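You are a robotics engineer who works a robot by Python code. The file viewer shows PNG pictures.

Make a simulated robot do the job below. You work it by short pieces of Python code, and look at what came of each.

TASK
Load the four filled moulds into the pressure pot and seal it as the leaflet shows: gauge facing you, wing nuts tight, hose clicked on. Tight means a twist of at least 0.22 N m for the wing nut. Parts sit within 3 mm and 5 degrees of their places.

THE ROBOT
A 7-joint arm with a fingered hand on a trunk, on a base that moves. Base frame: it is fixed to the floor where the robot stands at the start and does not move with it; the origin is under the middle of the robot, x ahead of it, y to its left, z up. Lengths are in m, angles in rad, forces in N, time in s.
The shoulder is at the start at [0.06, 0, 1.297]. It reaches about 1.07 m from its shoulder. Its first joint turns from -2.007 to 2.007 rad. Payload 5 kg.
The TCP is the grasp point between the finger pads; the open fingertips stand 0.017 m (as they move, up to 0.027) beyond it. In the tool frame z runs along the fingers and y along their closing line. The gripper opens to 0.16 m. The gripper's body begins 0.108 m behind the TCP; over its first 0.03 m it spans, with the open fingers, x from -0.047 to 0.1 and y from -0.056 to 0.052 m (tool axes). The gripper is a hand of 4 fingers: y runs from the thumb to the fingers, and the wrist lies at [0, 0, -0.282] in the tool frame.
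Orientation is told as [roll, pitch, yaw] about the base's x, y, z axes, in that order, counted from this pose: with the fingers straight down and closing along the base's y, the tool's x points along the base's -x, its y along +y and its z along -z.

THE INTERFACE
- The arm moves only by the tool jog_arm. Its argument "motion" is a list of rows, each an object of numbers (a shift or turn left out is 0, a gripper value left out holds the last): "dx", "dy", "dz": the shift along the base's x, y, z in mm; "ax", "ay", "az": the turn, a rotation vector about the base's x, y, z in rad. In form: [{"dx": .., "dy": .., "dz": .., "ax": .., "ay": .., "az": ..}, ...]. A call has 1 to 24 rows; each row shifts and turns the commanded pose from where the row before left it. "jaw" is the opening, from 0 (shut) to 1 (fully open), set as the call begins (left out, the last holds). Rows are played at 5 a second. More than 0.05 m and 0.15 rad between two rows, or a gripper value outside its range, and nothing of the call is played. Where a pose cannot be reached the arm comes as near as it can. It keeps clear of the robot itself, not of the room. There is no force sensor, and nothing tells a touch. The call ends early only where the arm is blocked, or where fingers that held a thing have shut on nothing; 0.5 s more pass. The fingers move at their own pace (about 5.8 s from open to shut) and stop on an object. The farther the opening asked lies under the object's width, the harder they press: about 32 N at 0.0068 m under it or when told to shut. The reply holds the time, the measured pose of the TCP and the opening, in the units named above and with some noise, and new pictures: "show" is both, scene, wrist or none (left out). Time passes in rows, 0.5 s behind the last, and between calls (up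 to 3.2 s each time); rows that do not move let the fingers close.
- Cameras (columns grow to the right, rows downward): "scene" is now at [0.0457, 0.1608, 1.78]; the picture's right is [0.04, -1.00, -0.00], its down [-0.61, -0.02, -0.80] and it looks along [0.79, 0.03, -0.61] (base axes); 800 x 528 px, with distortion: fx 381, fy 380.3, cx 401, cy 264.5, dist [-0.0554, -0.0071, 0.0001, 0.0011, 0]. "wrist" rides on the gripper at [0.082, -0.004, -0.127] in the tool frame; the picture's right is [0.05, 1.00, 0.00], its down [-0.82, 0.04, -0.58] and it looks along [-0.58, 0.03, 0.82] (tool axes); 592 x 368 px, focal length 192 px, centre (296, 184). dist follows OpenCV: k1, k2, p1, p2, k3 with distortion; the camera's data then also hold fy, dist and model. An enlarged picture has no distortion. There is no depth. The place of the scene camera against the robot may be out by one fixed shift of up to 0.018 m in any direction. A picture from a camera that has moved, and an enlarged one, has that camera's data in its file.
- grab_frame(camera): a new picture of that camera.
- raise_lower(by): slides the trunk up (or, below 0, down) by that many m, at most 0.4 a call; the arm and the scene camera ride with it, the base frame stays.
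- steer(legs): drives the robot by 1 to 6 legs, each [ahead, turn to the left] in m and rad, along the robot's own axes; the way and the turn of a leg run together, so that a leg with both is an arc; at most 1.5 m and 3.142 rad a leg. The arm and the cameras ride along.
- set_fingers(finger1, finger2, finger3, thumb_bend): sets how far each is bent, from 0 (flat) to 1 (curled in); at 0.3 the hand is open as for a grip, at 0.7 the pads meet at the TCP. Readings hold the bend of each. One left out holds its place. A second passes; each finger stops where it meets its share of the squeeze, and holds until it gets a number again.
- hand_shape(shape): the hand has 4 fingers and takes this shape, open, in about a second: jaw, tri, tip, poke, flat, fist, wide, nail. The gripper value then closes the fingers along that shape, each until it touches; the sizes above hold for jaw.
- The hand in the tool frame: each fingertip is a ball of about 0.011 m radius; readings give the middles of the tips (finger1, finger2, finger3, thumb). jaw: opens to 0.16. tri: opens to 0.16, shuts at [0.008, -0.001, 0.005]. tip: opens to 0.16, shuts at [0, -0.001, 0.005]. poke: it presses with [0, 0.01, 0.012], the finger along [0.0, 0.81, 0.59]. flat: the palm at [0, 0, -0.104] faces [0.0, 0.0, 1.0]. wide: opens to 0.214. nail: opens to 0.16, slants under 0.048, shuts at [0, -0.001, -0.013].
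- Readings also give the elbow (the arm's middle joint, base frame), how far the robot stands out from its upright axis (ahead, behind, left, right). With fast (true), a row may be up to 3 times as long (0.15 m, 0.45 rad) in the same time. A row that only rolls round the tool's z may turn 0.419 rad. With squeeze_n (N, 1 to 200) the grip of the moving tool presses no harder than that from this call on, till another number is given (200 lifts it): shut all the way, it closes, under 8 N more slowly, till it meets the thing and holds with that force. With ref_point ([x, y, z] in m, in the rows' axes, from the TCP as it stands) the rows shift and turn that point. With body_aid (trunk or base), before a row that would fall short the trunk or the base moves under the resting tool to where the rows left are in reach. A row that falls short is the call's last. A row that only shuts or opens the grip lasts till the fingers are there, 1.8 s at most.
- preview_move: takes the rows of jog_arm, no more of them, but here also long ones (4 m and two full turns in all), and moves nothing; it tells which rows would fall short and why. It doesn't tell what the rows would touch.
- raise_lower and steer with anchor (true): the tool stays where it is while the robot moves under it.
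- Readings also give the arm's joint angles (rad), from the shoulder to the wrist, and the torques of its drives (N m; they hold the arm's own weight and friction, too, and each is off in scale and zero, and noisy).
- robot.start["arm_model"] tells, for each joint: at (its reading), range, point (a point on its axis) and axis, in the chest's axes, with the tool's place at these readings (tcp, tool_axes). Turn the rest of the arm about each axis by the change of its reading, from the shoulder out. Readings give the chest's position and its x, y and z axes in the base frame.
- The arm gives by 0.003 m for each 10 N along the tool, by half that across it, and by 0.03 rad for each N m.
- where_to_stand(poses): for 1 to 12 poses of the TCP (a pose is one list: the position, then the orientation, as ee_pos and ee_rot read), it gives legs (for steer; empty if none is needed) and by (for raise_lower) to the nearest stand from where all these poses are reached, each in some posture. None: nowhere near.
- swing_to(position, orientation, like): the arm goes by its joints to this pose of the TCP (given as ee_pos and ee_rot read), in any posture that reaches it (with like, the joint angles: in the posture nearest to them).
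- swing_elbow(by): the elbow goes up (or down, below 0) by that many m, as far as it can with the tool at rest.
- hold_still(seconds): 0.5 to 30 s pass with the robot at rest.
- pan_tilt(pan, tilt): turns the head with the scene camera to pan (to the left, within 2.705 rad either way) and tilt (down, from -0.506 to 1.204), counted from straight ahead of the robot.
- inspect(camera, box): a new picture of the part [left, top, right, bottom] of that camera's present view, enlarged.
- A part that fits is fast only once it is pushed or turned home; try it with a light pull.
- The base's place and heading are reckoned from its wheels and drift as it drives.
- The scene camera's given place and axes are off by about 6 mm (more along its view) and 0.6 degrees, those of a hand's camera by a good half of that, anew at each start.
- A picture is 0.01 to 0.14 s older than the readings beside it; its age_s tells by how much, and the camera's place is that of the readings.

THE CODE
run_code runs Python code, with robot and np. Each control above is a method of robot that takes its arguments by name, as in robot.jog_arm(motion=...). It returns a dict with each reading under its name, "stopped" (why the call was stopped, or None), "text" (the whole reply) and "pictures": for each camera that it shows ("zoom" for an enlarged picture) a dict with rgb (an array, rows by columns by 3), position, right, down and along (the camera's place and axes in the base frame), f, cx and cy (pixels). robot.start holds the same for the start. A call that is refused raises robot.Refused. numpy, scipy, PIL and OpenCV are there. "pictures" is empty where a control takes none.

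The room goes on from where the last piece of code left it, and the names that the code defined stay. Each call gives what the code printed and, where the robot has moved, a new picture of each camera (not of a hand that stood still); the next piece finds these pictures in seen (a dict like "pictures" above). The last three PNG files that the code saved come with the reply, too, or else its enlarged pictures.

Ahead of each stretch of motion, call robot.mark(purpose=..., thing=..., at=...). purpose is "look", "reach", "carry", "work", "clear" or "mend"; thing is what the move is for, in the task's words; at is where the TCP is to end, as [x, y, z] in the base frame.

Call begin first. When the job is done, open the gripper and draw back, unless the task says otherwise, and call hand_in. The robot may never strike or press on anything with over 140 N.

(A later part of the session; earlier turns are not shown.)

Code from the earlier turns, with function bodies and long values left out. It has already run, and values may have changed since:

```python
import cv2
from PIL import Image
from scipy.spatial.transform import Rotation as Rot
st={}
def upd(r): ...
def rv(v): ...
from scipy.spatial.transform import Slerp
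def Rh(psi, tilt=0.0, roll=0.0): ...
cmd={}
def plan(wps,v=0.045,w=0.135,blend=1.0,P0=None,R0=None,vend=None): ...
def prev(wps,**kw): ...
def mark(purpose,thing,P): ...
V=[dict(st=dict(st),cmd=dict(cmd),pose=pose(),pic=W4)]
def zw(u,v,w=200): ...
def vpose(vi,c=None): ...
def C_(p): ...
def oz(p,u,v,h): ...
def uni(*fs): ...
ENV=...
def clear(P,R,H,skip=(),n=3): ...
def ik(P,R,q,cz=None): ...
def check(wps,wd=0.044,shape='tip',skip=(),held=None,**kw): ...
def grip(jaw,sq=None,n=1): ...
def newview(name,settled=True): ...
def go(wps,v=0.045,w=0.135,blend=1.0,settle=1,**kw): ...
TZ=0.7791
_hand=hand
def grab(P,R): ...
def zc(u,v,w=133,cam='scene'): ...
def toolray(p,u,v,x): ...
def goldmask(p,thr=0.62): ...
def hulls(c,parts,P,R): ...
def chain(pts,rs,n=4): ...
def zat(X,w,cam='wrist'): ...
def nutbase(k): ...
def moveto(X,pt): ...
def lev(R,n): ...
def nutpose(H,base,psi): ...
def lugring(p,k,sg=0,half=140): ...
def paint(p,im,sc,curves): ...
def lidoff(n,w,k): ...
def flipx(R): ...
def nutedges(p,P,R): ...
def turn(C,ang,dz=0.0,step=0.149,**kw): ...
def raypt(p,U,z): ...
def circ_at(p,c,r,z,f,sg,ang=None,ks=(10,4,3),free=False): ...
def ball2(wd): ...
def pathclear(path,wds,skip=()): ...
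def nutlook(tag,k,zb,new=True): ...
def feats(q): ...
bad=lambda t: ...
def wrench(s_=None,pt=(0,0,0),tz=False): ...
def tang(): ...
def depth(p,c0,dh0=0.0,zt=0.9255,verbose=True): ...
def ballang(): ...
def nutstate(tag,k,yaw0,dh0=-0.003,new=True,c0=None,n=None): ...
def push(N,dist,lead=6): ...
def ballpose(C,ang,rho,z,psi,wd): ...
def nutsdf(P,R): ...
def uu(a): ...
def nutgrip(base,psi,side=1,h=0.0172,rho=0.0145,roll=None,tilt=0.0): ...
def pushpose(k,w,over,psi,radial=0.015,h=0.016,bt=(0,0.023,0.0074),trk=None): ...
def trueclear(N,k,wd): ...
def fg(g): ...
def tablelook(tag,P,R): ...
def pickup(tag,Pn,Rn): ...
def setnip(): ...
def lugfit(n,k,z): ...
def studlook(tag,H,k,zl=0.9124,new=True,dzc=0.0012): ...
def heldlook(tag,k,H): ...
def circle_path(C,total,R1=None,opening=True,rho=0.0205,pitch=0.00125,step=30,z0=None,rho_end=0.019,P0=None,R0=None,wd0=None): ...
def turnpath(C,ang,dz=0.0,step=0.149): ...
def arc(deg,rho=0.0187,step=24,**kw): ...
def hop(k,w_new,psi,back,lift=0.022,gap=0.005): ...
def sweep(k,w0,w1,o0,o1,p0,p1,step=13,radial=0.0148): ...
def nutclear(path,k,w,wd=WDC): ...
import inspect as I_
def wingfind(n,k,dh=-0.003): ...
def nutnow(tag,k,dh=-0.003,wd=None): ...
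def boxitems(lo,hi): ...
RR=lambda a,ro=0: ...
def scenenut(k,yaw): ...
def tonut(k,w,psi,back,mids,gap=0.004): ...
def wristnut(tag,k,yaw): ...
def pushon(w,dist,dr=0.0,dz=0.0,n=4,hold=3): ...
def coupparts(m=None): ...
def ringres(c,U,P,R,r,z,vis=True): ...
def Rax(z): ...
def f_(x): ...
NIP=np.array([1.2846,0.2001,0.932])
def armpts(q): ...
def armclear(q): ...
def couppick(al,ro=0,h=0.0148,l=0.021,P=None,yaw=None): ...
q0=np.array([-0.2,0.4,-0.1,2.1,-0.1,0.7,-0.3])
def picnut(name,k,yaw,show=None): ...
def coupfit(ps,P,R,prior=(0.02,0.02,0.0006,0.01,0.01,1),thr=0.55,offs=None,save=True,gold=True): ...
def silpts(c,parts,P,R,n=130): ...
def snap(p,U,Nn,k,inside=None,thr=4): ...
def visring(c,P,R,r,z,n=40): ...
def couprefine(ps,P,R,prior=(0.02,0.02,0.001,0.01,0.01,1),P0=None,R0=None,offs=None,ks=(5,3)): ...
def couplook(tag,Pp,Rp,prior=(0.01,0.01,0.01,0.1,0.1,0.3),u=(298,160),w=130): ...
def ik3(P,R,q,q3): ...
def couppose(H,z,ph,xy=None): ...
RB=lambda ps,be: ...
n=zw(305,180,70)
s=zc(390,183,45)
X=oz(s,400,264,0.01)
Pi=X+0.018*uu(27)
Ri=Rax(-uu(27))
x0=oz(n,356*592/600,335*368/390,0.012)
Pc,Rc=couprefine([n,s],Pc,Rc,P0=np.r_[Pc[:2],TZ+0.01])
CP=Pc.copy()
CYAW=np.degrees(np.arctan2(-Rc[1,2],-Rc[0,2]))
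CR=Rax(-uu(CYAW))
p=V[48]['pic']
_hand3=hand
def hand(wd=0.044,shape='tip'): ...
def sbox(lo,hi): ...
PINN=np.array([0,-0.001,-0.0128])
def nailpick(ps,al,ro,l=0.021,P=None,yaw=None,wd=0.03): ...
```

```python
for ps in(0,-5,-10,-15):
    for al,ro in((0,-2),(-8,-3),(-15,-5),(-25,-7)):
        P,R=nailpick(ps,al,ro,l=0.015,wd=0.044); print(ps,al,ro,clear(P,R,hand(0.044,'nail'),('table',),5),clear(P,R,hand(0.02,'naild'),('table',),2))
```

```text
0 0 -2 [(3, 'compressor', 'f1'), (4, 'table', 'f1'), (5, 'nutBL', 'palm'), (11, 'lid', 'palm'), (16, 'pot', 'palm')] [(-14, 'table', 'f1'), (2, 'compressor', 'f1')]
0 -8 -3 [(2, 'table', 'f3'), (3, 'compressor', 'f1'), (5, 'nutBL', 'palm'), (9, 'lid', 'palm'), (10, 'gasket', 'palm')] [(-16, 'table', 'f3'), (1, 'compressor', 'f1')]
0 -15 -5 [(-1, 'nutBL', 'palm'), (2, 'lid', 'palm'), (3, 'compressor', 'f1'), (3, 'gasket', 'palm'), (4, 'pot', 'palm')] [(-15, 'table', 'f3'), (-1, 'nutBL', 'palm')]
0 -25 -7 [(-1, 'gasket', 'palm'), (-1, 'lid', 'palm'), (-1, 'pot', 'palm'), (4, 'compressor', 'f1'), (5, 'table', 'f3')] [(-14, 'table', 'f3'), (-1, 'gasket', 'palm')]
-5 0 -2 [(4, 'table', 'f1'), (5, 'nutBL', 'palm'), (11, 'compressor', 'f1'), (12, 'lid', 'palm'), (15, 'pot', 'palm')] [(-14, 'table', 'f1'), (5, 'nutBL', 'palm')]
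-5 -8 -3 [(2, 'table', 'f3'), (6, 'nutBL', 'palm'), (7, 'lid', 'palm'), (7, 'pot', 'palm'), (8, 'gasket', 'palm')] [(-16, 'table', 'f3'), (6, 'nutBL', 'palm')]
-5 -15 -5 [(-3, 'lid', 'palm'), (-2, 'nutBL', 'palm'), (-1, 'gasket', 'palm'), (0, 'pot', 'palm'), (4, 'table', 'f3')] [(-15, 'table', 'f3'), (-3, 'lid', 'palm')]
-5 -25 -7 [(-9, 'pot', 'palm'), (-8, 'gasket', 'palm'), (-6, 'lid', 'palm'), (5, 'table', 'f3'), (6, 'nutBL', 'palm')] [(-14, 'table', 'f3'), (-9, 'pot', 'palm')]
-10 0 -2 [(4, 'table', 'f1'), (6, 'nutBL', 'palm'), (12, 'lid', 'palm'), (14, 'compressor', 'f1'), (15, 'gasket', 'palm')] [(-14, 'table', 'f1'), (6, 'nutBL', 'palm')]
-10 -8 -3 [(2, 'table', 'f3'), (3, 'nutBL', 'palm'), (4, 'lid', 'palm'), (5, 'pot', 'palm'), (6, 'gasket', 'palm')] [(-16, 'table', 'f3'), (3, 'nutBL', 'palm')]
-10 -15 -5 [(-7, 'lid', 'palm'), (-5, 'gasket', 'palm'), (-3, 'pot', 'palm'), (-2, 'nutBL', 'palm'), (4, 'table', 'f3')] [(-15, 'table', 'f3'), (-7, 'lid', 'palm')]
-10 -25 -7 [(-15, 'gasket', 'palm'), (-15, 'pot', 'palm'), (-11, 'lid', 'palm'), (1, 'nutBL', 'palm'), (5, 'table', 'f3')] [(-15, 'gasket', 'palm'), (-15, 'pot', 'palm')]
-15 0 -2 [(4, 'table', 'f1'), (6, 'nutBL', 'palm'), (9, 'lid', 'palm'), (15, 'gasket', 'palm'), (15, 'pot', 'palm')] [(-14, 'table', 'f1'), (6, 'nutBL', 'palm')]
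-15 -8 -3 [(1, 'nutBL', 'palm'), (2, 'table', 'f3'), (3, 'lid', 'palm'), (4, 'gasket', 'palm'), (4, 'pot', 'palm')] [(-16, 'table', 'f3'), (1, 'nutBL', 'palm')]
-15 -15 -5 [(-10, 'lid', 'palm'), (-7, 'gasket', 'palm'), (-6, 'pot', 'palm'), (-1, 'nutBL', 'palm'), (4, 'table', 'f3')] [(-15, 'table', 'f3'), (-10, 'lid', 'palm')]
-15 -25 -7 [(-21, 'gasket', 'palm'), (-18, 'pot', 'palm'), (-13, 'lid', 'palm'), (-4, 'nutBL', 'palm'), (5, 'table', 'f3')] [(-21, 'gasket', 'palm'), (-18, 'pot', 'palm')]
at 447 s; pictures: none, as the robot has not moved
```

```python
for be in(90,85,80,75,70):
    for ph in(25,32,40,48):
        R2=RB(ph,be); P2=np.r_[NIP[:2],0.9184+0.021]-R2@(PINN+0.006*np.array([np.sin(np.radians(90-be)),0,np.cos(np.radians(90-be))]))
        q_,e=ik3(P2+[0,0,0.02],R2,np.array([1.0,1.2,0.8,1.3,-0.5,2.3,-1.6]),0.8)
        print(be,ph,clear(P2,R2,hand(0.015,'naild'),('nipple','rackin'),3),q_.round(2),round(e,3),armclear(q_)[0][0])
for ps in(-5,-12,-20):
    for al,ro in((10,-1.3),(15,-2.3),(20,-3.3),(25,-4.3)):
        P,R=nailpick(ps,al,ro,l=0.016,wd=0.044); print(ps,al,ro,[c for c in clear(P,R,hand(0.044,'nail'),('table',),5) if c[1]!='table'])
```

```text
90 25 [(0, 'handle', 'th'), (1, 'nutBR', 'th'), (11, 'lid', 'th')] [ 0.96  1.27  0.8   1.36 -0.58  2.4  -1.57] 0.0 (99, 'wallR')
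90 32 [(-4, 'nutBR', 'th'), (6, 'handle', 'th'), (10, 'stBR', 'th')] [ 0.88  1.3   0.8   1.28 -0.8   2.61 -1.74] 0.0 (115, 'wallR')
90 40 [(-8, 'nutBR', 'th'), (5, 'stBR', 'th'), (11, 'lid', 'th')] [ 0.8   1.33  0.8   1.19 -1.35  3.14 -2.24] 0.0 (87, 'wallB')
90 48 [(-10, 'nutBR', 'th'), (1, 'stBR', 'th'), (11, 'lid', 'th')] [ 0.77  1.3   0.8   1.23 -1.41  3.14 -2.28] 0.026 (82, 'wallB')
85 25 [(0, 'handle', 'th'), (5, 'nutBR', 'th'), (13, 'lid', 'th')] [ 0.96  1.22  0.8   1.39 -0.56  2.32 -1.53] 0.0 (100, 'wallR')
85 32 [(0, 'nutBR', 'th'), (6, 'handle', 'th'), (13, 'lid', 'th')] [ 0.89  1.25  0.8   1.3  -0.76  2.51 -1.67] 0.0 (116, 'wallR')
85 40 [(-3, 'nutBR', 'th'), (9, 'stBR', 'th'), (13, 'handle', 'th')] [ 0.81  1.28  0.8   1.21 -1.08  2.82 -1.95] 0.0 (87, 'wallB')
85 48 [(-5, 'nutBR', 'th'), (6, 'stBR', 'th'), (13, 'lid', 'th')] [ 0.76  1.28  0.8   1.2  -1.45  3.14 -2.3 ] 0.014 (73, 'wallB')
80 25 [(0, 'handle', 'th'), (9, 'nutBR', 'th'), (14, 'lid', 'th')] [ 0.96  1.17  0.8   1.41 -0.55  2.24 -1.49] 0.0 (103, 'wallR')
80 32 [(5, 'nutBR', 'th'), (6, 'handle', 'th'), (14, 'lid', 'th')] [ 0.89  1.2   0.8   1.33 -0.72  2.42 -1.62] 0.0 (119, 'wallR')
80 40 [(2, 'nutBR', 'th'), (12, 'handle', 'th'), (14, 'lid', 'th')] [ 0.81  1.23  0.8   1.24 -0.98  2.66 -1.83] 0.0 (89, 'wallB')
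80 48 [(-1, 'nutBR', 'th'), (10, 'stBR', 'th'), (14, 'lid', 'th')] [ 0.74  1.26  0.8   1.17 -1.5   3.14 -2.32] 0.002 (64, 'wallB')
75 25 [(0, 'handle', 'th'), (14, 'lid', 'th'), (14, 'nutBR', 'th')] [ 0.96  1.12  0.8   1.44 -0.53  2.16 -1.45] 0.0 (108, 'wallR')
75 32 [(6, 'handle', 'th'), (10, 'nutBR', 'th'), (14, 'lid', 'th')] [ 0.9   1.15  0.8   1.36 -0.69  2.32 -1.56] 0.0 (123, 'wallB')
75 40 [(7, 'nutBR', 'th'), (12, 'handle', 'th'), (14, 'lid', 'th')] [ 0.82  1.18  0.8   1.28 -0.91  2.53 -1.75] 0.0 (93, 'wallB')
75 48 [(4, 'nutBR', 'th'), (14, 'lid', 'th'), (14, 'stBR', 'th')] [ 0.75  1.21  0.8   1.2  -1.21  2.8  -2.02] 0.0 (66, 'wallB')
70 25 [(-1, 'handle', 'th'), (14, 'lid', 'th'), (19, 'nutBR', 'th')] [ 0.97  1.07  0.8   1.47 -0.51  2.08 -1.41] 0.0 (114, 'wallR')
70 32 [(6, 'handle', 'th'), (14, 'lid', 'th'), (15, 'nutBR', 'th')] [ 0.9   1.1   0.8   1.4  -0.66  2.23 -1.52] 0.0 (126, 'wallB')
70 40 [(11, 'nutBR', 'th'), (12, 'handle', 'th'), (14, 'lid', 'th')] [ 0.83  1.13  0.8   1.32 -0.85  2.42 -1.67] 0.0 (97, 'wallB')
70 48 [(8, 'nutBR', 'th'), (14, 'lid', 'th'), (17, 'handle', 'th')] [ 0.75  1.16  0.8   1.24 -1.08  2.63 -1.88] 0.0 (71, 'wallB')
-5 10 -1.3 [(6, 'nutBL', 'palm'), (9, 'compressor', 'f1'), (11, 'lid', 'palm'), (21, 'stBL', 'palm')]
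-5 15 -2.3 [(6, 'nutBL', 'palm'), (8, 'compressor', 'f1'), (10, 'lid', 'palm'), (20, 'stBL', 'palm')]
-5 20 -3.3 [(8, 'compressor', 'f1'), (12, 'lid', 'palm'), (12, 'nutBL', 'palm'), (22, 'stBL', 'palm')]
-5 25 -4.3 [(8, 'compressor', 'f1'), (15, 'lid', 'palm'), (18, 'nutBL', 'palm'), (26, 'stBL', 'palm')]
-12 10 -1.3 [(6, 'nutBL', 'palm'), (11, 'lid', 'palm'), (16, 'compressor', 'f1'), (21, 'stBL', 'palm')]
-12 15 -2.3 [(10, 'nutBL', 'palm'), (12, 'lid', 'palm'), (16, 'compressor', 'f1'), (22, 'stBL', 'palm')]
-12 20 -3.3 [(15, 'lid', 'palm'), (16, 'nutBL', 'palm'), (17, 'compressor', 'f1'), (26, 'stBL', 'palm')]
-12 25 -4.3 [(16, 'compressor', 'f1'), (21, 'lid', 'palm'), (23, 'nutBL', 'palm'), (31, 'stBL', 'palm')]
-20 10 -1.3 [(8, 'nutBL', 'palm'), (11, 'lid', 'palm'), (21, 'stBL', 'palm'), (30, 'compressor', 'f1')]
-20 15 -2.3 [(14, 'nutBL', 'palm'), (15, 'lid', 'palm'), (25, 'stBL', 'palm'), (28, 'compressor', 'f1')]
-20 20 -3.3 [(21, 'lid', 'palm'), (21, 'nutBL', 'palm'), (25, 'compressor', 'f1'), (31, 'stBL', 'palm')]
-20 25 -4.3 [(23, 'compressor', 'f1'), (27, 'lid', 'palm'), (29, 'nutBL', 'palm'), (37, 'stBL', 'palm')]
at 447 s; pictures: none, as the robot has not moved
```

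```python
Pg,Rg=nailpick(-9,20,-3.3,l=0.016,wd=0.046); Rm=Slerp([0,1],Rot.from_matrix([cmd['R'],Rg]))
wps=[(Pg+[0.004,0.008,0.175],Rm(0.85).as_matrix(),0.02),(Pg+[0.003,0.008,0.11],Rg,0.018),(Pg+[0.001,0.002,0.025],Rg,0.018)]
path=plan(wps,w=0.085); q=np.array(st['joint angles'])
for i,(P,R) in enumerate(path):
    wd=max(0.046,0.16-0.0275*0.2*i); q,e=ik(P,R,q); H=hand(wd,'nail' if wd<0.08 else 'tip')
    print(i,round(wd,3),P.round(3),clear(P,R,H,(),3),armclear(q)[0][0])
prev(wps,w=0.085)
```

```text
0 0.16 [1.194 0.272 0.995] [(43, 'handle', 'th'), (49, 'nutBL', 'th'), (61, 'stBL', 'th')] (168, 'wallB')
1 0.154 [1.196 0.275 0.993] [(45, 'handle', 'th'), (46, 'nutBL', 'th'), (57, 'stBL', 'th')] (169, 'wallB')
2 0.149 [1.198 0.278 0.989] [(41, 'nutBL', 'th'), (48, 'handle', 'th'), (51, 'stBL', 'th')] (169, 'wallB')
3 0.144 [1.2   0.282 0.985] [(36, 'nutBL', 'th'), (45, 'stBL', 'th'), (51, 'handle', 'th')] (170, 'wallB')
4 0.138 [1.202 0.286 0.981] [(32, 'nutBL', 'th'), (40, 'stBL', 'th'), (53, 'lid', 'th')] (169, 'wallB')
5 0.133 [1.204 0.29  0.977] [(29, 'nutBL', 'th'), (35, 'stBL', 'th'), (49, 'lid', 'th')] (169, 'wallB')
6 0.127 [1.206 0.294 0.973] [(25, 'nutBL', 'th'), (31, 'stBL', 'th'), (44, 'lid', 'th')] (167, 'wallB')
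7 0.121 [1.208 0.298 0.969] [(19, 'nutBL', 'th'), (27, 'stBL', 'th'), (40, 'lid', 'th')] (165, 'wallB')
8 0.116 [1.21  0.302 0.965] [(14, 'nutBL', 'th'), (24, 'stBL', 'th'), (35, 'lid', 'th')] (163, 'wallB')
9 0.111 [1.213 0.305 0.961] [(10, 'nutBL', 'th'), (22, 'stBL', 'th'), (32, 'lid', 'th')] (160, 'wallB')
10 0.105 [1.214 0.309 0.956] [(6, 'nutBL', 'th'), (21, 'stBL', 'th'), (27, 'lid', 'th')] (157, 'wallB')
11 0.1 [1.215 0.31  0.944] [(1, 'nutBL', 'th'), (17, 'stBL', 'th'), (18, 'lid', 'th')] (155, 'wallB')
12 0.094 [1.215 0.31  0.927] [(2, 'nutBL', 'th'), (9, 'lid', 'th'), (17, 'stBL', 'th')] (151, 'leaflet')
13 0.088 [1.215 0.31  0.91 ] [(1, 'nutBL', 'th'), (10, 'lid', 'th'), (15, 'stBL', 'th')] (131, 'leaflet')
14 0.083 [1.214 0.31  0.892] [(3, 'nutBL', 'th'), (6, 'lid', 'th'), (13, 'stBL', 'th')] (114, 'leaflet')
15 0.077 [1.214 0.309 0.875] [(-3, 'lid', 'th'), (4, 'nutBL', 'th'), (5, 'stBL', 'th')] (99, 'leaflet')
16 0.072 [1.214 0.308 0.858] [(0, 'lid', 'th'), (7, 'nutBL', 'th'), (8, 'stBL', 'th')] (88, 'leaflet')
17 0.066 [1.213 0.307 0.84 ] [(7, 'lid', 'th'), (10, 'stBL', 'th'), (13, 'compressor', 'f1')] (77, 'leaflet')
18 0.061 [1.213 0.306 0.823] [(13, 'compressor', 'f1'), (16, 'lid', 'th'), (16, 'nutBL', 'palm')] (69, 'leaflet')
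19 0.055 [1.213 0.305 0.811] [(12, 'nutBL', 'palm'), (13, 'compressor', 'f1'), (22, 'lid', 'palm')] (64, 'leaflet')
20 0.05 [1.212 0.304 0.806] [(11, 'nutBL', 'palm'), (13, 'compressor', 'f1'), (20, 'lid', 'palm')] (62, 'leaflet')
21 rows: every row is in reach
at 447 s; pictures: scene, wrist
```

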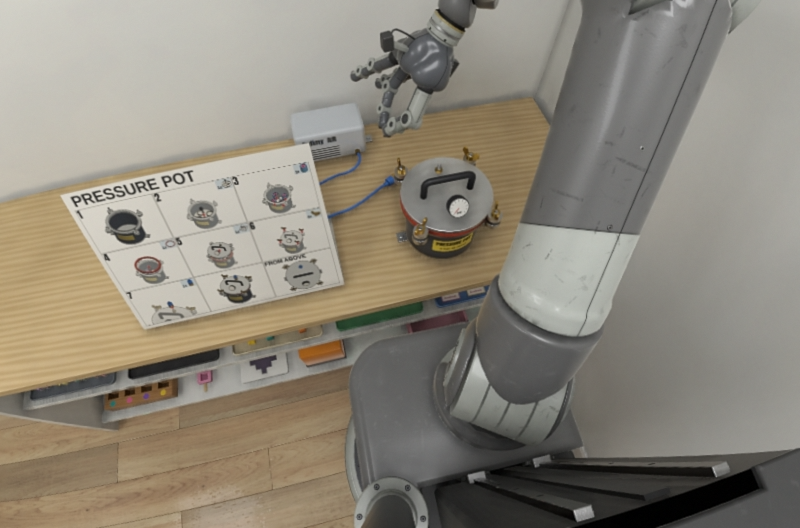

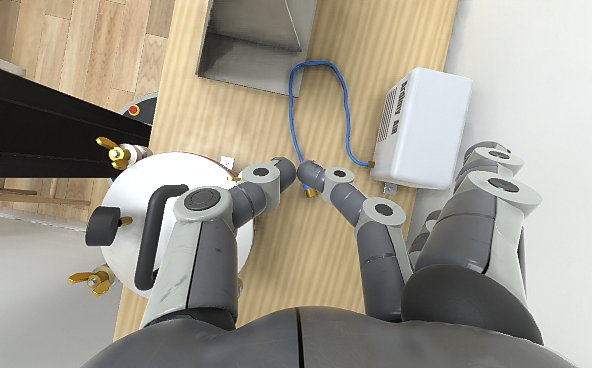

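```python
w1=[(Pg+[0.004,0.028,0.175],Rg,0.005)]
w2=[(Pg+[0.004,0.026,0.09],Rg,0.035),(Pg+[0.002,0.006,0.028],Rg,0.025)]
check(w2,0.05,'nail',P0=w1[0][0],R0=Rg)
mark('mend','hose',Pg); upd(robot.hand_shape(shape='nail'))
go(w1,w=0.055,settle=0,jaw=0.046/0.16,squeeze_n=20); print(st['fingertips'])
newview('164'); n=zat(CP-0.015*uu(CYAW),70); Pc,Rc=coupfit([n],CP,CR,save=False); Pc,Rc=couprefine([n],Pc,Rc,P0=CP,R0=CR)
```

```text
8 rows; clearance [(9, 'compressor', 'f1', 5), (11, 'lid', 'th', 4), (12, 'nutBL', 'th', 3), (19, 'stBL', 'th', 4), (25, 'table', 'f1', 7), (33, 'pot', 'th', 5)]
   q end [ 0.09  0.75  0.41  1.75 -1.11  1.1   0.64  0.  ] min [ 0.09  0.57  0.41  1.62 -1.11  1.1   0.32  0.  ] max [ 0.1   0.75  0.42  1.75 -1.01  1.37  0.64  0.  ]
t 452.3 stop None | cmd [1.2154 0.3305 0.9562] fk-cmd [ 1.   0.4 -0. ] ee-cmd [ 1.7  0.5 -1. ] rot err [ 0.002 -0.001 -0.001] w 0.047
   q [-0.112, 0.532, 0.133, 1.618, -0.834, 1.309, 0.223] tau [-2.23, -22.87, -1.38, -12.43, -0.94, 0.08, 0.1] chest z 1.0866 elbow [ 1.194 -0.009  1.398]
[[0.0307, 0.125, -0.0156], [-0.0009, 0.0329, -0.0114], [-0.0306, 0.1245, -0.0139], [0.0002, -0.0352, -0.0137]]
cam-derived minus cmd [ 2.2 -0.5 -0.9] [-0.0001 -0.0017 -0.0006] readings minus cmd [ 1.4  0.5 -0.5] [ 0.0016 -0.0008 -0.001 ]
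coupler face [1.2244 0.309  0.7875] axis [-0.871 -0.491 -0.012] heading 29.4 166/200
refined face [1.2233 0.3092 0.7895] axis [-0.873 -0.488 -0.005] heading 29.2 124/131
at 452 s; pictures: scene, wrist, o.png
```

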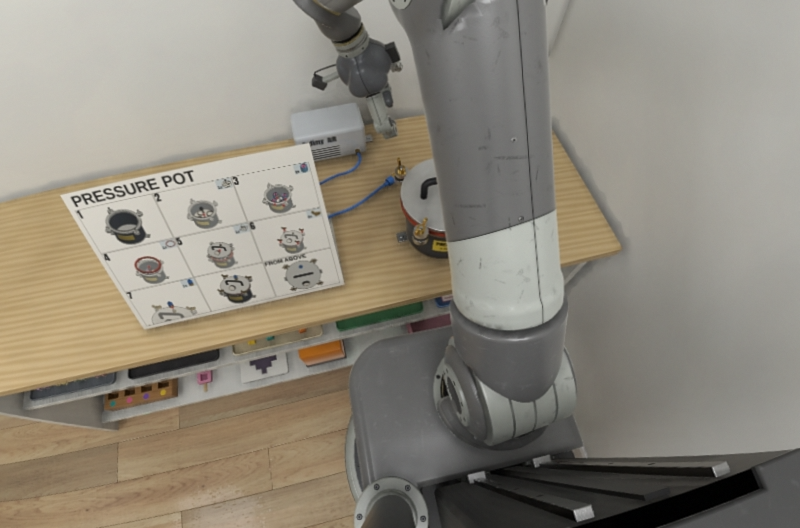

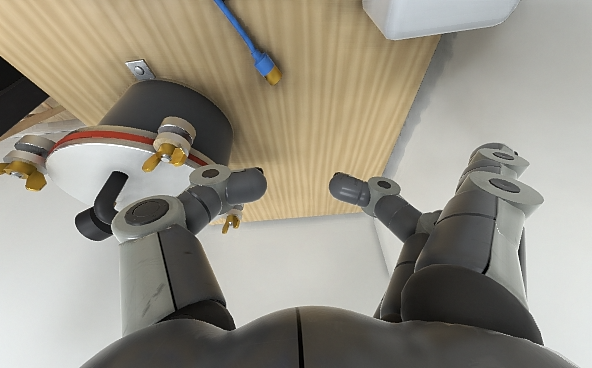

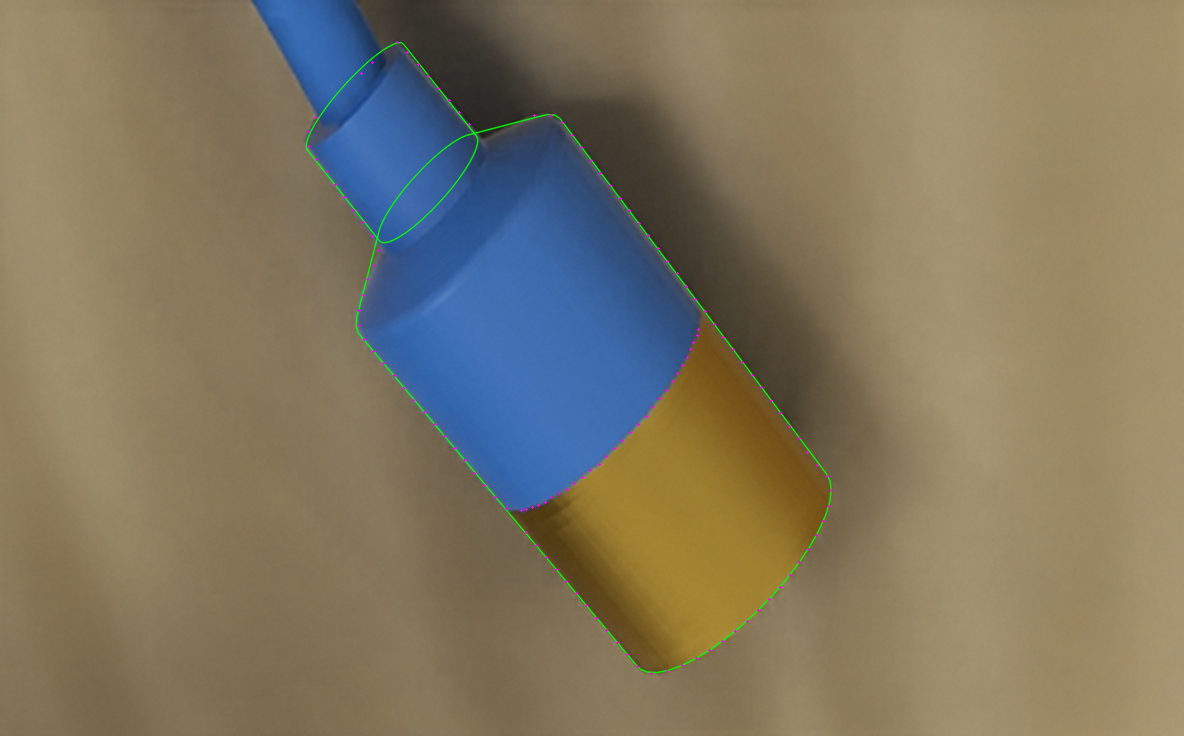

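```python
print(toolray(V[-1]['pic'],143,212,0.015).round(4),toolray(V[-1]['pic'],211,173,0.0132).round(4),hand(0.047,'nail')['th'][[5,11]].round(4))
w2=[(Pg+[0.005,0.028,0.085],Rg,0.035),(Pg+[0.002,0.007,0.026],Rg,0.025)]
check(w2,0.047,'nail')
go(w2,settle=0)
newview('165'); n=zat(CP-0.015*uu(CYAW),150); Pc,Rc=coupfit([n],CP,CR,save=False); Pc,Rc=couprefine([n],Pc,Rc,P0=CP,R0=CR); print(wrench()[0].round(1))
```

```text
[ 0.015  -0.0746 -0.0591] [ 0.0132 -0.0572 -0.0201] [[ 0.     -0.0745 -0.055   0.016 ]
 [ 0.     -0.059  -0.0196  0.0145]]
8 rows; clearance [(9, 'compressor', 'f1', 5), (13, 'nutBL', 'th', 3), (14, 'lid', 'th', 4), (21, 'stBL', 'th', 4), (23, 'table', 'f1', 7), (35, 'pot', 'th', 5)]
   q end [-0.12  0.72  0.13  1.75 -0.86  0.98  0.53  0.  ] min [-0.12  0.54  0.13  1.62 -0.86  0.98  0.23  0.  ] max [-0.11  0.72  0.13  1.75 -0.83  1.29  0.53  0.  ]
8 rows: every row is in reach
t 454.4 stop None | cmd [1.2134 0.3095 0.8072] fk-cmd [ 2.1  0.3 -0.6] ee-cmd [ 2.  -1.  -0.6] rot err [ 0.002 -0.001 -0.001] w 0.047
   q [-0.127, 0.719, 0.119, 1.752, -0.852, 0.972, 0.527] tau [-1.96, -24.56, -2.07, -10.03, -0.6, 0.1, 0.17] chest z 1.0862 elbow [1.186 0.043 1.353]
cam-derived minus cmd [ 3.6 -0.7 -1.2] [-0.0002 -0.0016 -0.0001] readings minus cmd [ 2.  -0.4 -0.6] [ 0.0015 -0.0006 -0.0012]
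coupler face [1.2256 0.308  0.7869] axis [-0.867 -0.498 -0.015] heading 29.8 137/200
refined face [1.2227 0.3081 0.7892] axis [-0.873 -0.488 -0.007] heading 29.2 102/115
[0.3 0.4 0.7]
at 454 s; pictures: scene, wrist, o.png
```

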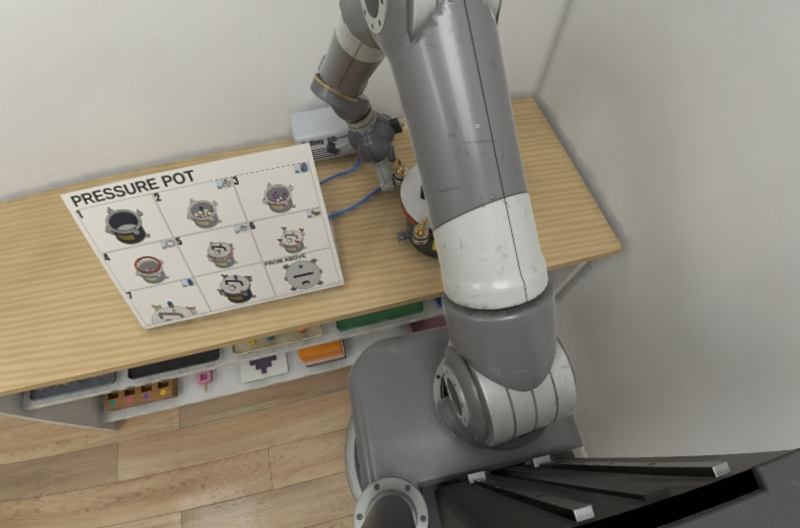

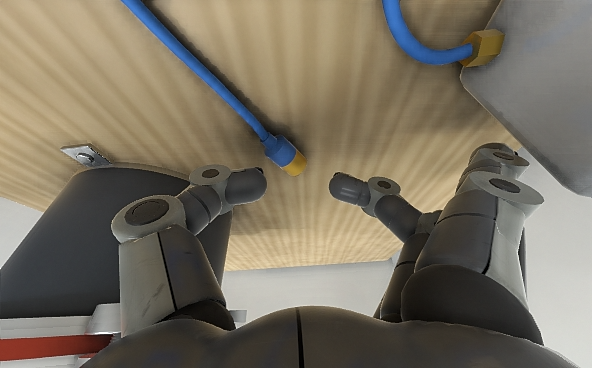

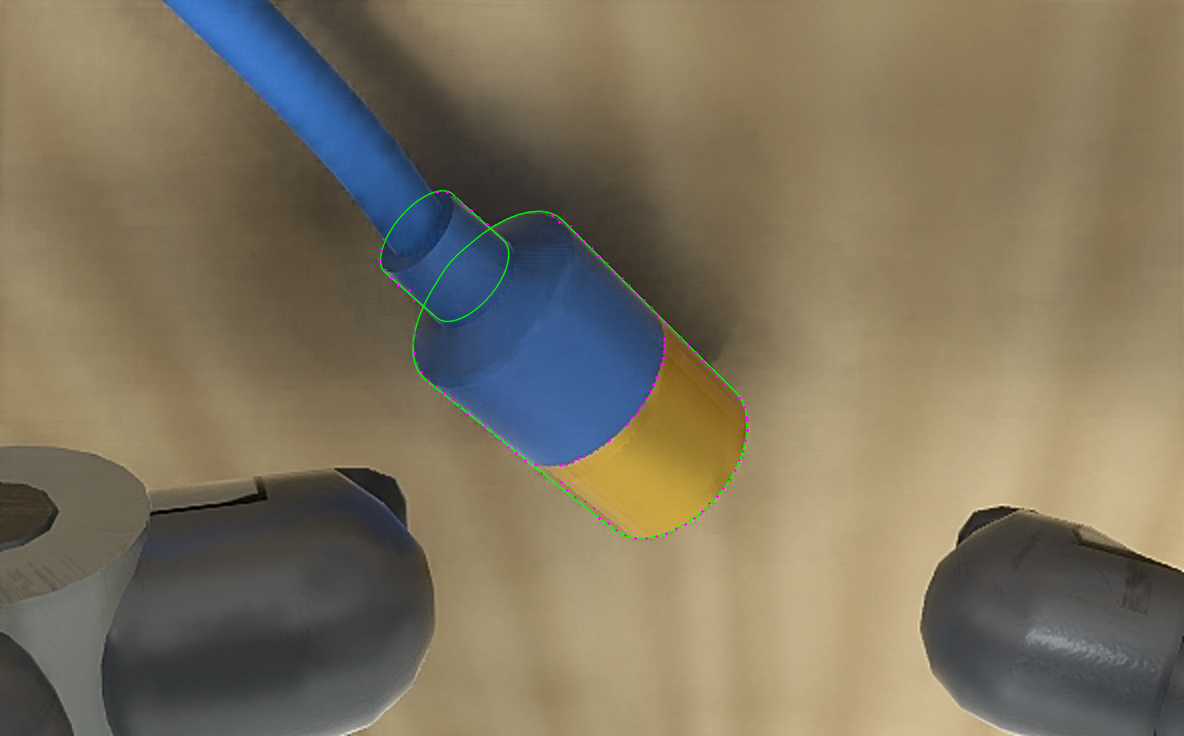

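```python
Pt=moveto(Pc+0.0165*Rc[:,2]+[0,0.001,0.0042],PINN); print(Pt)
go([(Pt+[0,0.001,0.013],None,0.012),(Pt,None,0.006)],settle=0)
newview('166'); n=zw(298,180,140); Pc,Rc=coupfit([n],Pc,Rc,save=False); Pc,Rc=couprefine([n],Pc,Rc,P0=np.r_[Pc[:2],TZ+0.01],R0=CR)
def ballrel(Pc,Rc):
    Pv,Rv=vpose(len(V)-1); o=[]
    for j in(1,3):
        d=Pv+Rv@np.array(st['fingertips'][j])-Pc; l=d@Rc[:,2]; r=d-l*Rc[:,2]; up=np.cross(Rv[:,1],Rc[:,2]); up/=np.linalg.norm(up); o.append('%s l %.1f dist %.1f off %.1f'%('f2' if j==1 else 'th',l*1e3,np.linalg.norm(r)*1e3,r@up*1e3))
    print(o,'F',wrench()[0].round(1))
ballrel(Pc,Rc)
```

```text
[1.2103 0.3025 0.7822]
t 456.0 stop None | cmd [1.2103 0.3025 0.7822] fk-cmd [-0.2 -1.1  0.4] ee-cmd [ 1.2 -1.2 -0.5] rot err [ 0.001 -0.001 -0.002] w 0.0432
   q [-0.147, 0.752, 0.108, 1.772, -0.857, 0.922, 0.585] tau [-1.31, -22.49, -1.27, -8.92, -0.33, 0.15, 0.12] chest z 1.0862 elbow [1.182 0.05  1.342]
cam-derived minus cmd [ 0.8 -1.8 -0. ] [-0.0023 -0.      0.0007] readings minus cmd [ 0.5 -1.1 -0. ] [ 0.0006 -0.0009 -0.0016]
coupler face [1.2257 0.3084 0.787 ] axis [-0.869 -0.494 -0.017] heading 29.6 145/200
refined face [1.223  0.3084 0.7884] axis [-0.873 -0.489 -0.007] heading 29.2 92/98
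['f2 l -3.5 dist 27.5 off 4.8', 'th l 40.2 dist 26.0 off 6.5'] F [-0.  -0.  -2.6]
at 456 s; pictures: scene, wrist, o.png
```

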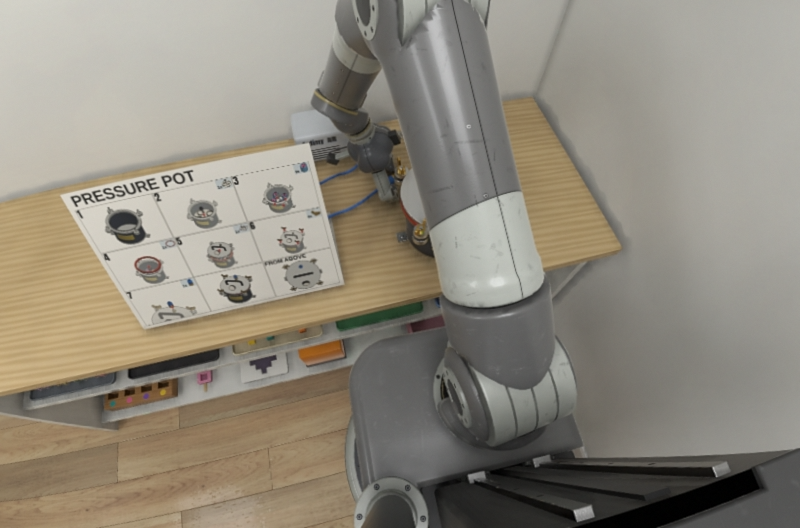

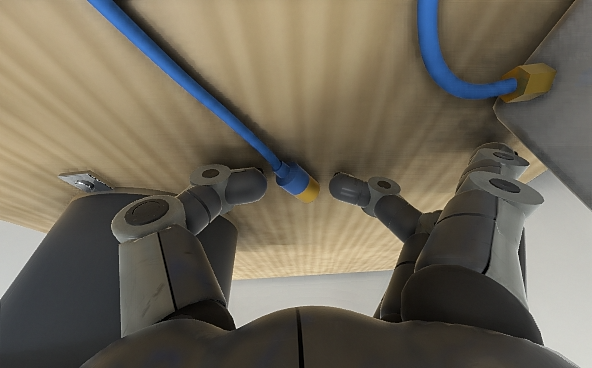

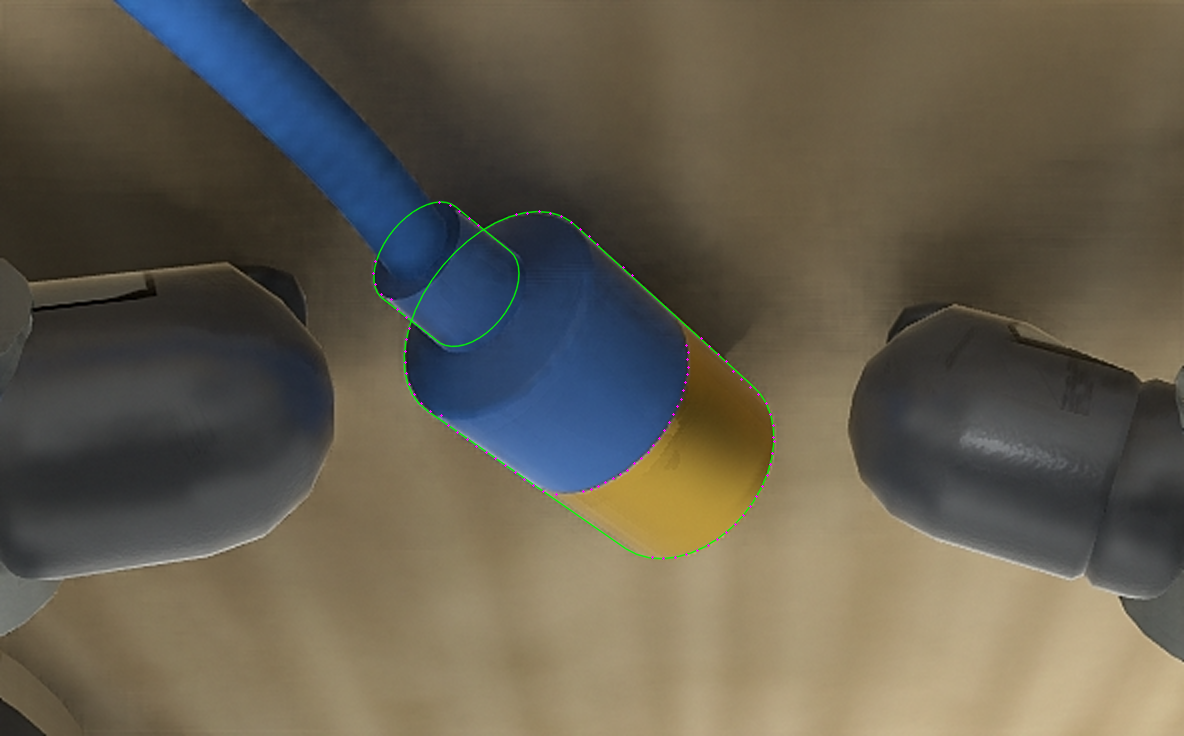

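```python
grip(0.0205/0.16,8,n=1)
newview('167'); n=zw(298,180,140); Image.fromarray(cv2.resize(n['rgb'],None,fx=2,fy=2)).save('o.png')
mid=Pc+0.0175*Rc[:,2]
def couptry(n,mid,hs):
    im=cv2.GaussianBlur(n['rgb'],(0,0),0.8).astype(float); m=((im[...,2]-im[...,0])/(im.max(2)+10)>0.25)|(goldmask(n,0.55)>0); best=[]
    for h in hs:
      for dx in(-0.003,0,0.003):
       for dy in(-0.003,0,0.003):
        R=Rax(-uu(h)); P=mid+[dx,dy,0]-0.0175*R[:,2]; M=np.zeros(m.shape,np.uint8)
        for H in hulls(C_(n),coupparts(),P,R): cv2.fillConvexPoly(M,H.round().astype(np.int32),1)
        best.append((m[M>0].mean(),h,P,R))
    return max(best,key=lambda b:b[0])[2:]
Pc,Rc=couptry(n,mid,range(-12,31,6)); Pc,Rc=coupfit([n],Pc,Rc,save=False); Pc,Rc=couprefine([n],Pc,Rc,P0=np.r_[Pc[:2],0.7884],R0=Rax(Rc[:,2]*[1,1,0])); ballrel(Pc,Rc)
```

```text
t 457.1 w 0.0241 None tips [[0.0303, 0.1184, -0.009], [0.0002, 0.0203, -0.014], [-0.0294, 0.1106, -0.0047], [-0.0006, -0.0228, -0.0153]] [0.08, 0.71, 0.13, 0.55]
cam-derived minus cmd [0.1 0.2 1.2] [ 0.0096 -0.0008  0.001 ] readings minus cmd [-0.2  0.  -0. ] [ 0.0104  0.     -0.0014]
coupler face [1.2184 0.3026 0.7898] axis [-0.985 -0.171 -0.008] heading 9.8 93/200
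refined face [1.2187 0.304  0.7889] axis [-0.979 -0.204 -0.001] heading 11.8 60/73
['f2 l 6.3 dist 21.7 off 6.6', 'th l 21.4 dist 21.3 off 8.1'] F [ 0.4 -1.6 -2.2]
at 457 s; pictures: scene, wrist, o.png
```

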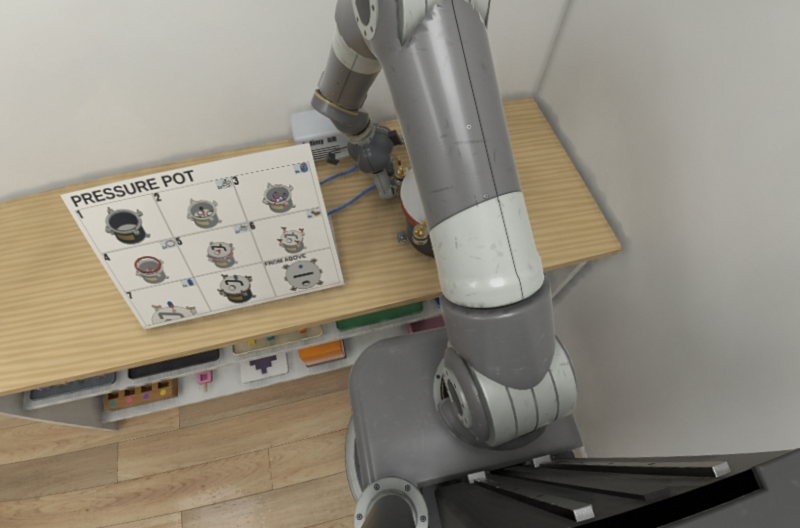

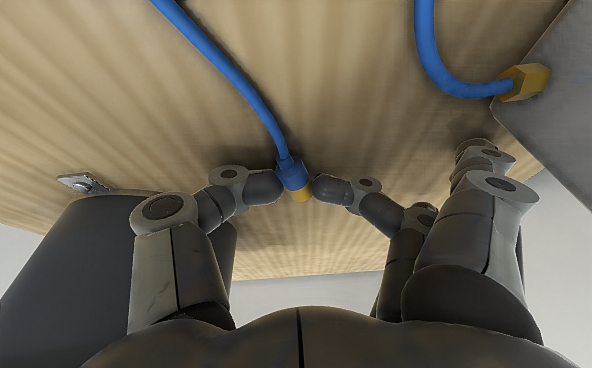

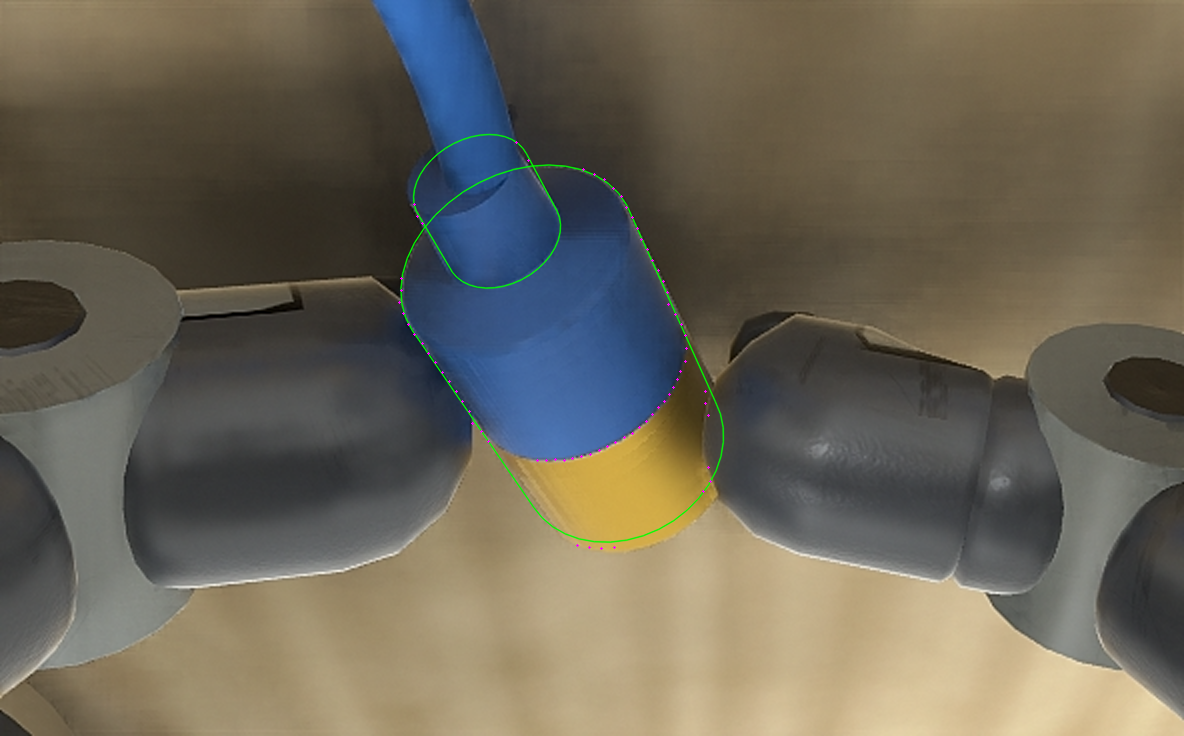

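```python
P0=cmd['P'].copy(); D=np.array([0.105,0.036,0.002])
wps=[(P0+[0.025,0.016,0.002],None,0.012),(P0+D,None,0.016)]
check(wps,0.022,'naild',skip=('table',))
for yw in(5,12,20,28):
    P,R=nailpick(yw,13,-1.8,l=0.02,P=Pc+D*[1,1,0],yaw=yw,wd=0.032); print(yw,[c for c in clear(P,R,hand(0.032,'nail'),('table',),5) if c[1]!='table'])
```

```text
10 rows; clearance [(-19, 'table', 'f1', 0), (13, 'compressor', 'f1', 0), (15, 'lid', 'palm', 0), (15, 'nutBL', 'palm', 0), (25, 'stBL', 'palm', 0), (27, 'pot', 'th', 6)]
   q end [ 0.04  0.79  0.1   1.67 -0.87  0.91  0.4   0.  ] min [-0.14  0.75  0.1   1.67 -0.87  0.91  0.4   0.  ] max [ 0.04  0.79  0.11  1.77 -0.85  0.93  0.57  0.  ]
10 rows: every row is in reach
5 [(28, 'pot', 'th'), (43, 'gasket', 'palm'), (43, 'lid', 'palm'), (44, 'rackin', 'th')]
12 [(27, 'pot', 'th'), (34, 'gasket', 'palm'), (34, 'lid', 'palm'), (44, 'rackin', 'th')]
20 [(23, 'lid', 'palm'), (24, 'gasket', 'palm'), (24, 'pot', 'palm'), (41, 'compressor', 'f1')]
28 [(14, 'lid', 'palm'), (15, 'gasket', 'palm'), (16, 'pot', 'palm'), (33, 'compressor', 'f1')]
at 457 s; pictures: scene, wrist
```

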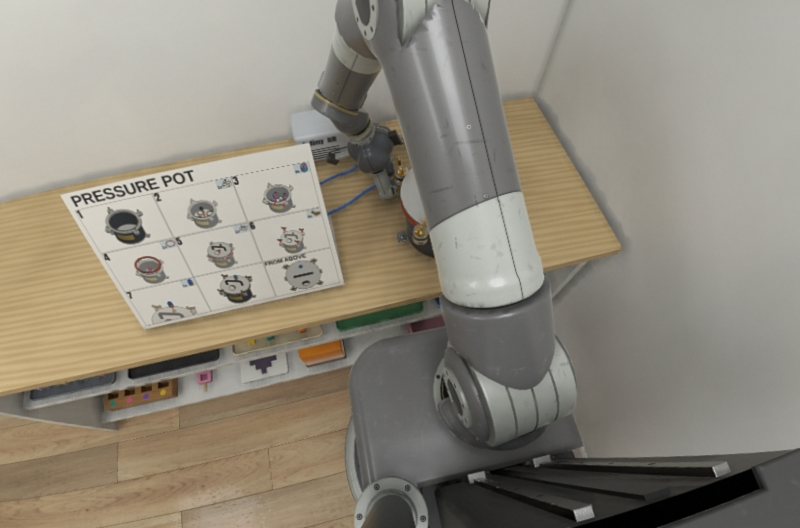

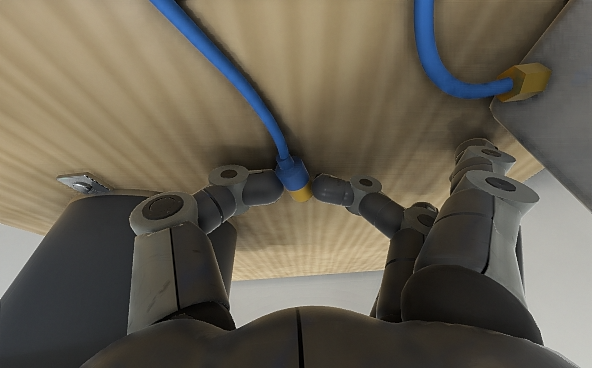

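```python
HC=grab(Pc,Rc)
wps=[(P0+[0.003,0.002,0.006],None,0.005),(P0+[0.028,0.017,0.008],None,0.012),(P0+D+[-0.012,-0.003,0.005],None,0.016),(P0+D+[0,0,0.001],None,0.01)]
mark('mend','hose',wps[-1][0]); go(wps,settle=0,squeeze_n=5)
Pc,Rc,HC,n=couplook('168',HC,None,u=(298,180),w=140); ballrel(Pc,Rc)
```

```text
t 460.0 stop None | cmd [1.3153 0.3385 0.7852] fk-cmd [1.6 0.1 1.9] ee-cmd [ 0.6 -0.2 -0.1] rot err [ 0.002 -0.001 -0.   ] w 0.0197
   q [0.017, 0.789, 0.073, 1.674, -0.84, 0.899, 0.38] tau [-1.64, -24.63, -1.09, -10.46, -0.76, 0.17, 0.1] chest z 1.0862 elbow [1.232 0.061 1.331]
cam-derived minus cmd [2.3 0.6 0.2] [ 0.0008 -0.     -0.0002] readings minus cmd [ 1.1 -0.1  0.9] [ 0.0016 -0.0006 -0.0001]
Traceback (most recent call last):
  File "code300", line 4, in <module>
    Pc,Rc,HC,n=couplook('168',HC,None,u=(298,180),w=140); ballrel(Pc,Rc)
               ~~~~~~~~^^^^^^^^^^^^^^^^^^^^^^^^^^^^^^^^^
  File "code282", line 5, in couplook
    P,R=coupfit([n],Pp,Rp,prior=prior,save=False); P,R=couprefine([n],P,R,prior=prior,P0=Pp,R0=Rp); H=grab(P,R)
        ~~~~~~~^^^^^^^^^^^^^^^^^^^^^^^^^^^^^^^^^^
  File "code277", line 6, in coupfit
    cs,_=cv2.findContours(m,cv2.RETR_EXTERNAL,cv2.CHAIN_APPROX_NONE); U=np.vstack([k[:,0] for k in cs if len(k)>40]).astype(float)
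                                                                        ~~~~~~~~~^^^^^^^^^^^^^^^^^^^^^^^^^^^^^^^^^^^
ValueError: need at least one array to concatenate
at 460 s; pictures: scene, wrist, 1189_zoom.png
```

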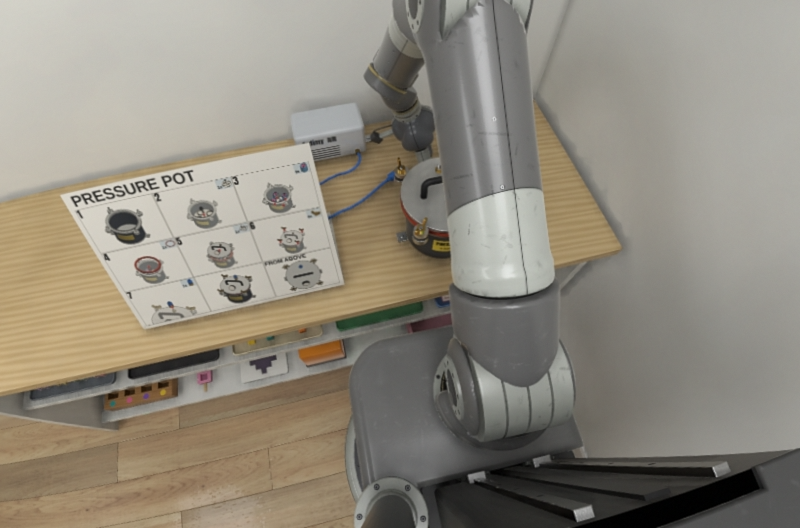

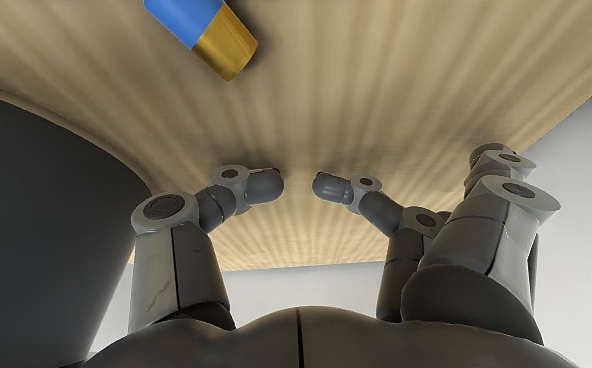

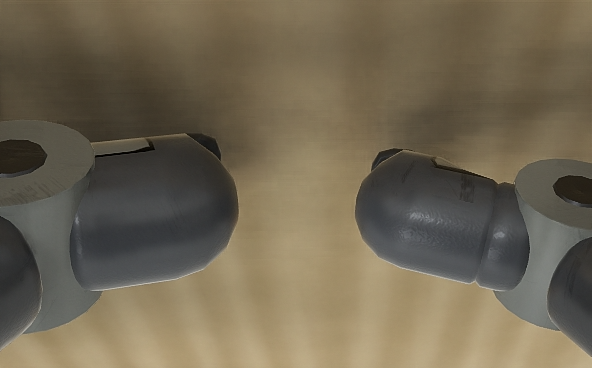

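```python
n=zw(205,52,165); s=zc(393,178,45); X=oz(V[-1]['pic'],243,62,0.017); print(X)
Pc,Rc=coupfit([n,s],np.r_[X[:2],TZ+0.01],Rax(-uu(29)),save=False); Pc,Rc=couprefine([n],Pc,Rc,P0=np.r_[Pc[:2],TZ+0.01],R0=Rax(Rc[:,2]*[1,1,0]))
CP=Pc-[0.002,-0.001,0]; CP[2]=TZ+0.01; CYAW=np.degrees(np.arctan2(-Rc[1,2],-Rc[0,2])); CR=Rax(-uu(CYAW))
for ps in(-5,0,5,10,15,20,30):
    for al,ro in((0,0),(12,-1.6),(20,-3.3)):
        P,R=nailpick(ps,al,ro,l=0.017,wd=0.036); print(ps,al,ro,[c for c in clear(P,R,hand(0.036,'nail'),('table',),5) if c[1]!='table'])
```

```text
[1.2281 0.3261 0.7961]
coupler face [1.2309 0.3232 0.7886] axis [-0.853 -0.521  0.007] heading 31.4 257/388
refined face [1.2308 0.3235 0.789 ] axis [-0.846 -0.532 -0.002] heading 32.2 86/86
-5 0 0 [(1, 'compressor', 'f1'), (23, 'nutBL', 'palm'), (29, 'gasket', 'palm'), (29, 'lid', 'palm')]
-5 12 -1.6 [(2, 'compressor', 'f1'), (20, 'nutBL', 'palm'), (25, 'lid', 'palm'), (35, 'pot', 'th')]
-5 20 -3.3 [(3, 'compressor', 'f1'), (20, 'nutBL', 'palm'), (23, 'lid', 'palm'), (34, 'stBL', 'palm')]
0 0 0 [(-2, 'compressor', 'f1'), (24, 'nutBL', 'palm'), (26, 'pot', 'th'), (29, 'lid', 'palm')]
0 12 -1.6 [(-3, 'compressor', 'f1'), (20, 'nutBL', 'palm'), (26, 'lid', 'palm'), (30, 'pot', 'th')]
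0 20 -3.3 [(-2, 'compressor', 'f1'), (17, 'nutBL', 'palm'), (22, 'lid', 'palm'), (32, 'stBL', 'palm')]
5 0 0 [(-1, 'compressor', 'f1'), (23, 'pot', 'th'), (24, 'nutBL', 'palm'), (29, 'lid', 'palm')]
5 12 -1.6 [(-3, 'compressor', 'f1'), (21, 'nutBL', 'palm'), (26, 'lid', 'palm'), (26, 'pot', 'th')]
5 20 -3.3 [(-3, 'compressor', 'f1'), (15, 'nutBL', 'palm'), (21, 'lid', 'palm'), (28, 'pot', 'th')]
10 0 0 [(-11, 'compressor', 'f1'), (21, 'pot', 'th'), (22, 'nutBL', 'palm'), (27, 'lid', 'palm')]
10 12 -1.6 [(-10, 'compressor', 'f1'), (18, 'nutBL', 'palm'), (23, 'lid', 'palm'), (23, 'pot', 'th')]
10 20 -3.3 [(-10, 'compressor', 'f1'), (13, 'nutBL', 'palm'), (21, 'lid', 'palm'), (24, 'pot', 'th')]
15 0 0 [(-21, 'compressor', 'f1'), (19, 'nutBL', 'palm'), (19, 'pot', 'th'), (24, 'lid', 'palm')]
15 12 -1.6 [(-20, 'compressor', 'f1'), (15, 'nutBL', 'palm'), (20, 'pot', 'th'), (21, 'lid', 'palm')]
15 20 -3.3 [(-18, 'compressor', 'f1'), (12, 'nutBL', 'palm'), (19, 'lid', 'palm'), (21, 'pot', 'th')]
20 0 0 [(-18, 'compressor', 'f1'), (16, 'nutBL', 'palm'), (18, 'pot', 'th'), (22, 'lid', 'palm')]
20 12 -1.6 [(-18, 'compressor', 'f1'), (13, 'nutBL', 'palm'), (18, 'pot', 'th'), (19, 'lid', 'palm')]
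20 20 -3.3 [(-19, 'compressor', 'f1'), (12, 'nutBL', 'palm'), (14, 'lid', 'palm'), (18, 'pot', 'th')]
30 0 0 [(-5, 'compressor', 'f1'), (13, 'nutBL', 'palm'), (18, 'lid', 'palm'), (19, 'pot', 'th')]
30 12 -1.6 [(-5, 'compressor', 'f1'), (8, 'nutBL', 'palm'), (9, 'lid', 'palm'), (17, 'pot', 'th')]
30 20 -3.3 [(-6, 'compressor', 'f1'), (3, 'nutBL', 'palm'), (6, 'lid', 'palm'), (15, 'pot', 'th')]
at 460 s; pictures: o.png
```

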